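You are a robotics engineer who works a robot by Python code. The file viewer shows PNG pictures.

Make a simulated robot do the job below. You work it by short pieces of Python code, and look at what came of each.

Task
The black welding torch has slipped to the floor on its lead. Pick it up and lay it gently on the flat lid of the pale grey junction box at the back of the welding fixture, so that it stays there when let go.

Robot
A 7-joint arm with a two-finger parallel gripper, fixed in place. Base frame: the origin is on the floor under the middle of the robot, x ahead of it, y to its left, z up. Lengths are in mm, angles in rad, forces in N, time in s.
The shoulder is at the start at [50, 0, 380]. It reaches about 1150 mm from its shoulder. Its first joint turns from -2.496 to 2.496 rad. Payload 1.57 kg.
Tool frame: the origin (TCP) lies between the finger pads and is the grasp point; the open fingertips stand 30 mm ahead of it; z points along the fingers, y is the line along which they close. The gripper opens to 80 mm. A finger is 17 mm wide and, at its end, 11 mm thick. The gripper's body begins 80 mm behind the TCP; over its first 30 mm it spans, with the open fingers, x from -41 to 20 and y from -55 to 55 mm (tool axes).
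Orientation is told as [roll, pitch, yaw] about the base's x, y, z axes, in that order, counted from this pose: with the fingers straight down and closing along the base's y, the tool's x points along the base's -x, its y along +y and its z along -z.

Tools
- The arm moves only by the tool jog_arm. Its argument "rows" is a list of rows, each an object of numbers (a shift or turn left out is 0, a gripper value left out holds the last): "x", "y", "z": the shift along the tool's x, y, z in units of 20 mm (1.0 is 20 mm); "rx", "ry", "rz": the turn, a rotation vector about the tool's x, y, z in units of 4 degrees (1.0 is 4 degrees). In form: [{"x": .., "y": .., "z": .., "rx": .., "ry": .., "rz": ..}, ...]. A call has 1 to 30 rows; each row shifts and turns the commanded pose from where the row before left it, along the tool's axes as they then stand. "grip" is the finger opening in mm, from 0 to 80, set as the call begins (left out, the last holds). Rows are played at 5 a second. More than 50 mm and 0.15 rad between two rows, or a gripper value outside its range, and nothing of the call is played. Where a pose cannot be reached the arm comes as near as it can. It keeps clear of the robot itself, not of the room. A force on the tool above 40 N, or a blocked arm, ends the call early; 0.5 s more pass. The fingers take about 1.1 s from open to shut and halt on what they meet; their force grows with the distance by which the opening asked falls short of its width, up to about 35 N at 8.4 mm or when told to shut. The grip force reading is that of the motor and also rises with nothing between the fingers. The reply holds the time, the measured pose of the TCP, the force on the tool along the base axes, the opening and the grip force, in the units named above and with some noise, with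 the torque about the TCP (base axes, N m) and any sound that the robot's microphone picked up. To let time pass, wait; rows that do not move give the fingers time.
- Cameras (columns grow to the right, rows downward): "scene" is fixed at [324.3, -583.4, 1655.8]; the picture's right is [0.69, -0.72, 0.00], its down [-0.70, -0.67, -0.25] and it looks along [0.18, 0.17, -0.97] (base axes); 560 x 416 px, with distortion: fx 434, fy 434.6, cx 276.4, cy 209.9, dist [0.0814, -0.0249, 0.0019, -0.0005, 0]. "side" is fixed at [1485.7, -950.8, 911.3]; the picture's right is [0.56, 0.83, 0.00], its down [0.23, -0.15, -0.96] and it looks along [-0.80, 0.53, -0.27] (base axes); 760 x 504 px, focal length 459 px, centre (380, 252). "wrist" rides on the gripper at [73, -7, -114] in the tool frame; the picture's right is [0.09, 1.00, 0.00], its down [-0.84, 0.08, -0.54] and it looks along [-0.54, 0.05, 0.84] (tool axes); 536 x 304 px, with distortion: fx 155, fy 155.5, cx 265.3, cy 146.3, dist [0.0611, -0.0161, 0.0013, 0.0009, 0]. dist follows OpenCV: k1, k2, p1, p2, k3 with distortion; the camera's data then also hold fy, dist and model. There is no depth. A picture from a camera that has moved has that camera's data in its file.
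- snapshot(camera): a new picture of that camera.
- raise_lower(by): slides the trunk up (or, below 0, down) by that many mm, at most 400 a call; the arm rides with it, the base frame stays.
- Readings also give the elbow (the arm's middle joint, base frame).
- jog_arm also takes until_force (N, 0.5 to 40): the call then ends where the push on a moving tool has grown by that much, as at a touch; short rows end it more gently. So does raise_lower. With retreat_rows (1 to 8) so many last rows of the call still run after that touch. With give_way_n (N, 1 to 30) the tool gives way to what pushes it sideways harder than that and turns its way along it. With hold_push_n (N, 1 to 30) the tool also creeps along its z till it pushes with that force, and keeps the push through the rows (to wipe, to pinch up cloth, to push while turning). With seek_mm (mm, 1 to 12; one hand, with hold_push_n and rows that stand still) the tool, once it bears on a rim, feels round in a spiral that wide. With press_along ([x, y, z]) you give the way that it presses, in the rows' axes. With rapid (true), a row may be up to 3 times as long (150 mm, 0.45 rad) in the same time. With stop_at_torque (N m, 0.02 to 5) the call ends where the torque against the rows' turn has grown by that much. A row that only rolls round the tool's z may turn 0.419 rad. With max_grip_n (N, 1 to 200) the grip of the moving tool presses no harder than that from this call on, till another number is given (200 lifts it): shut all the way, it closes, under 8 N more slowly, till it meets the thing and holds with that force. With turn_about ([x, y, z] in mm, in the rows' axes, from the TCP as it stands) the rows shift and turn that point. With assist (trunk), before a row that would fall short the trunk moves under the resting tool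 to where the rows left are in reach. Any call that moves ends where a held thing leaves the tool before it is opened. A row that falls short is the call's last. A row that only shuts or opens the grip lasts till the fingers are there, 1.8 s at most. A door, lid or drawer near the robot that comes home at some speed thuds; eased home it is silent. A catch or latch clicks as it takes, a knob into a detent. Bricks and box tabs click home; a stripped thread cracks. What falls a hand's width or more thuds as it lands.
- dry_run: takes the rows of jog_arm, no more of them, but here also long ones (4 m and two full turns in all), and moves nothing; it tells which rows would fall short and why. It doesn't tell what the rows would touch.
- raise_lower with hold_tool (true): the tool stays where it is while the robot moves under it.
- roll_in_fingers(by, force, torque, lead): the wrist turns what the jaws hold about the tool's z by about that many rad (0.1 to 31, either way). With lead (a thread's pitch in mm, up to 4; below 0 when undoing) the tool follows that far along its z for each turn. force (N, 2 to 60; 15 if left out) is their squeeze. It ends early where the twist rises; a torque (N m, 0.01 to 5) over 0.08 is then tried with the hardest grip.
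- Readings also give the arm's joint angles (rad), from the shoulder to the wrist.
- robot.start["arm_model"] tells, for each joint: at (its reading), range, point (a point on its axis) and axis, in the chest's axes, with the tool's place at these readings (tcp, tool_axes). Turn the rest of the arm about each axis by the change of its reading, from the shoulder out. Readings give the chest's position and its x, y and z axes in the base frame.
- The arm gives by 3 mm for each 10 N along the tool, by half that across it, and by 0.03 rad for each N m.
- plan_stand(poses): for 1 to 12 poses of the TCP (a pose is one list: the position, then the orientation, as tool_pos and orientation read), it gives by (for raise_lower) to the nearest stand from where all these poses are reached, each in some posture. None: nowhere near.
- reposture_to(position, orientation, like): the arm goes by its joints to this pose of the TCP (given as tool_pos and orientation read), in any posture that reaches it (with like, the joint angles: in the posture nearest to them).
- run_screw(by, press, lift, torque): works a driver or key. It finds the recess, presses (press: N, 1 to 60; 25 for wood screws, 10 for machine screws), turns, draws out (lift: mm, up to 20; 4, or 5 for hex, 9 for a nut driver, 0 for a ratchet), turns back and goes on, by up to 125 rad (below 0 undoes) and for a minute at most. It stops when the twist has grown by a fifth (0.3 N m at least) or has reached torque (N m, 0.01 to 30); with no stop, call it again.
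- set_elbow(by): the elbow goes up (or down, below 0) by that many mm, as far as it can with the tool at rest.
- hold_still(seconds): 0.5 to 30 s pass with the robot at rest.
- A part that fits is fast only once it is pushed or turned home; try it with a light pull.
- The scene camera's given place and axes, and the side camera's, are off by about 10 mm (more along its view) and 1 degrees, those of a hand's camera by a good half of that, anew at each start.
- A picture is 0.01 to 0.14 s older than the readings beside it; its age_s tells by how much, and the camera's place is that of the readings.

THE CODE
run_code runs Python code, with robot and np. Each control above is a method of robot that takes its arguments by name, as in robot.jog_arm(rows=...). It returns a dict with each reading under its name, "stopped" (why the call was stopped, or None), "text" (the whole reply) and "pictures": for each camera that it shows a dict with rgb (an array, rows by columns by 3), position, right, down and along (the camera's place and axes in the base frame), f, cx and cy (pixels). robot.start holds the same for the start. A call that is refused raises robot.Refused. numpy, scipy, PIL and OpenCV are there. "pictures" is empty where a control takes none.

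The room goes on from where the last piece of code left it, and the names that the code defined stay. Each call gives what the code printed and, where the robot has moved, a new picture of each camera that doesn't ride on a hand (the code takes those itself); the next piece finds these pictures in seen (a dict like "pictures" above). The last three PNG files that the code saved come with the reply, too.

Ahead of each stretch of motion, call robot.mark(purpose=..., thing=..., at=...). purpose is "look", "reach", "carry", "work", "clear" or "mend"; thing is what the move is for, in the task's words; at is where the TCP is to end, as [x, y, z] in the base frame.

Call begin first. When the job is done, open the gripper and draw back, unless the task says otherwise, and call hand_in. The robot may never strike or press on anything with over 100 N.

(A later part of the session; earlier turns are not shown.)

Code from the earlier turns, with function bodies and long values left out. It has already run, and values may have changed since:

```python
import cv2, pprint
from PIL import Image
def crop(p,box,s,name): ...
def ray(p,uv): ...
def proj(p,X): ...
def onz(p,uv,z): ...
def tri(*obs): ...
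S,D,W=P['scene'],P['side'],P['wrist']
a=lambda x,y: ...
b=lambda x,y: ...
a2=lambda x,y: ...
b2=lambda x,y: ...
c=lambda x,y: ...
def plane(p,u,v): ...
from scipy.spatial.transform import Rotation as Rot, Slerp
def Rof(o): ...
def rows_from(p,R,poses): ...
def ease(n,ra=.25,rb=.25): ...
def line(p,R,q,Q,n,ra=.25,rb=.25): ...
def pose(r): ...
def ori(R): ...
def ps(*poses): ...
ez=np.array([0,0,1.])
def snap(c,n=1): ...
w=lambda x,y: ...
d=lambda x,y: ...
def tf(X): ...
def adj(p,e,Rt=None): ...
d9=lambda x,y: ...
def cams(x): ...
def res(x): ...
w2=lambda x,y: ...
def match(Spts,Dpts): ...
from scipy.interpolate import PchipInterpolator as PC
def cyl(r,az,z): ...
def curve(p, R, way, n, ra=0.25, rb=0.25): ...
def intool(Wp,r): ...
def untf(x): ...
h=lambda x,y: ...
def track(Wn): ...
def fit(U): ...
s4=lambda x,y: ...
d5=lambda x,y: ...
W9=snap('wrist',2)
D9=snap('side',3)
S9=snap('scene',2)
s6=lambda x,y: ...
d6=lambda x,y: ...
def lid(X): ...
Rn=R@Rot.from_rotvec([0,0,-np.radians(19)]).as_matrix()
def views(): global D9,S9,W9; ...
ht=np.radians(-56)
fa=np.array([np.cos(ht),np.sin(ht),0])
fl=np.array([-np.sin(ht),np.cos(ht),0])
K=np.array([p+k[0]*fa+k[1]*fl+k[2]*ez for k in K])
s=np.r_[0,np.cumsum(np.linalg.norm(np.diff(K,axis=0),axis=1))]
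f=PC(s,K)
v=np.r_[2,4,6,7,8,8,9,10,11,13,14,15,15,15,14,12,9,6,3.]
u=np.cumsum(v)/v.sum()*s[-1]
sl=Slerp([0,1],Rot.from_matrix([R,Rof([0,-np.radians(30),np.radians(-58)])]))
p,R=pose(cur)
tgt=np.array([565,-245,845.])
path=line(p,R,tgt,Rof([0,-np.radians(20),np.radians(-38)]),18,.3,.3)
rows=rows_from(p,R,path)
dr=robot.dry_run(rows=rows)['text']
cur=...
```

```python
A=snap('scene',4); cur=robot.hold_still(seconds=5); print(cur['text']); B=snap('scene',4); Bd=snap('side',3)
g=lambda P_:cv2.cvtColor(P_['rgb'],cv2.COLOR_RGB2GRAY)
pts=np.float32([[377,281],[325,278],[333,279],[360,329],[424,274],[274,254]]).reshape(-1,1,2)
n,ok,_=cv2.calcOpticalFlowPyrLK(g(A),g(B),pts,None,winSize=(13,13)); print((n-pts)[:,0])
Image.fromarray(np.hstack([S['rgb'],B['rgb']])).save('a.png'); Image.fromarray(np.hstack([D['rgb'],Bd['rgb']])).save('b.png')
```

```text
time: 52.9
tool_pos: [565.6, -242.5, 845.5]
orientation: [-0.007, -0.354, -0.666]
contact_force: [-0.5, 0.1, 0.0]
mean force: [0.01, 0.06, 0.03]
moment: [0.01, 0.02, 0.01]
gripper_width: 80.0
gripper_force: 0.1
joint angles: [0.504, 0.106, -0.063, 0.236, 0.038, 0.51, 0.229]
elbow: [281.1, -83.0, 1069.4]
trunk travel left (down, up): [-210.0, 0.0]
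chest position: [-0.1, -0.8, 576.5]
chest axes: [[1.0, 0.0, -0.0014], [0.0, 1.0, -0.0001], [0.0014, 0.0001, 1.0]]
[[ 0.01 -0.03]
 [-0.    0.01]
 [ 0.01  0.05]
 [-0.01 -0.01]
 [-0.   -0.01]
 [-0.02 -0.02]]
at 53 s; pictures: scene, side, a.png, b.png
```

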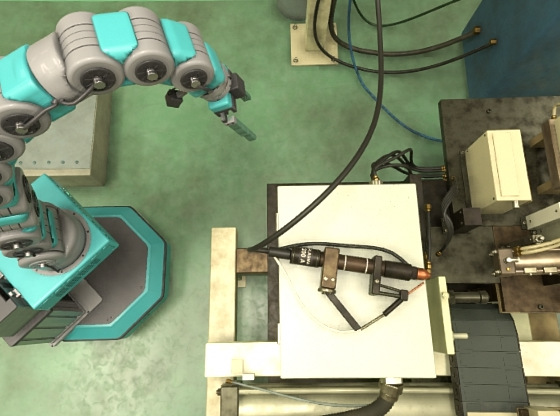

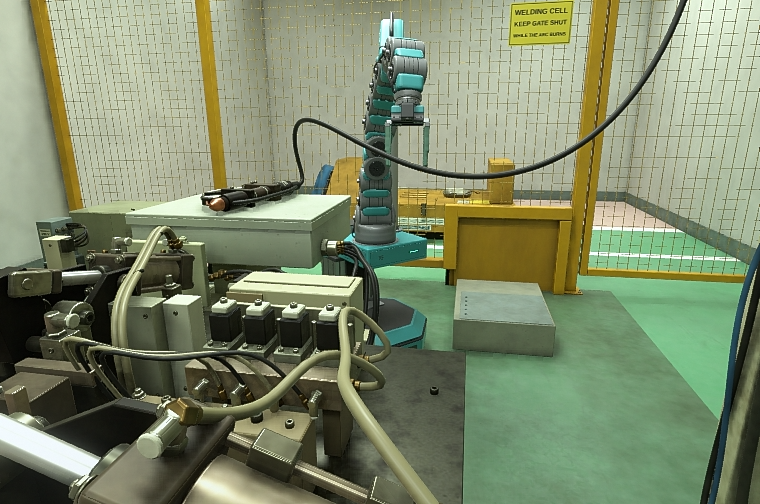

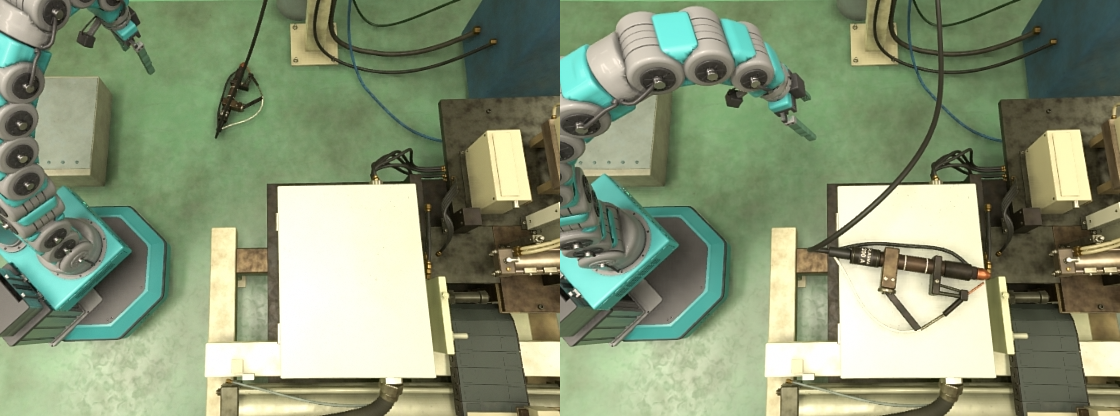

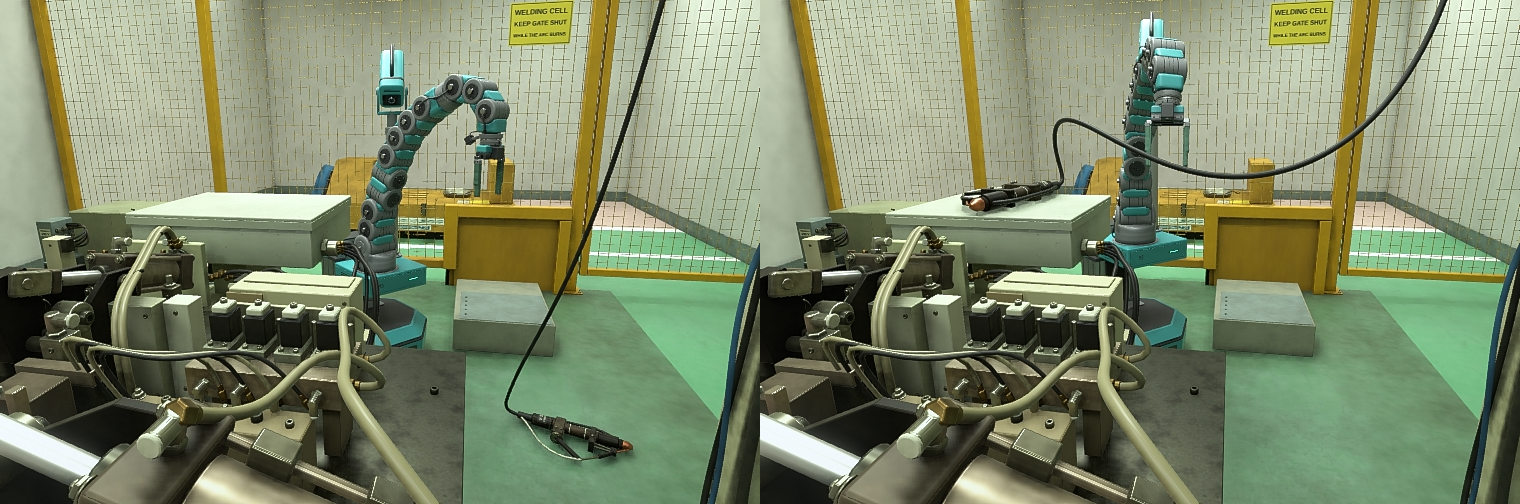

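Request:
hand_in()

```text
Handed in.
```

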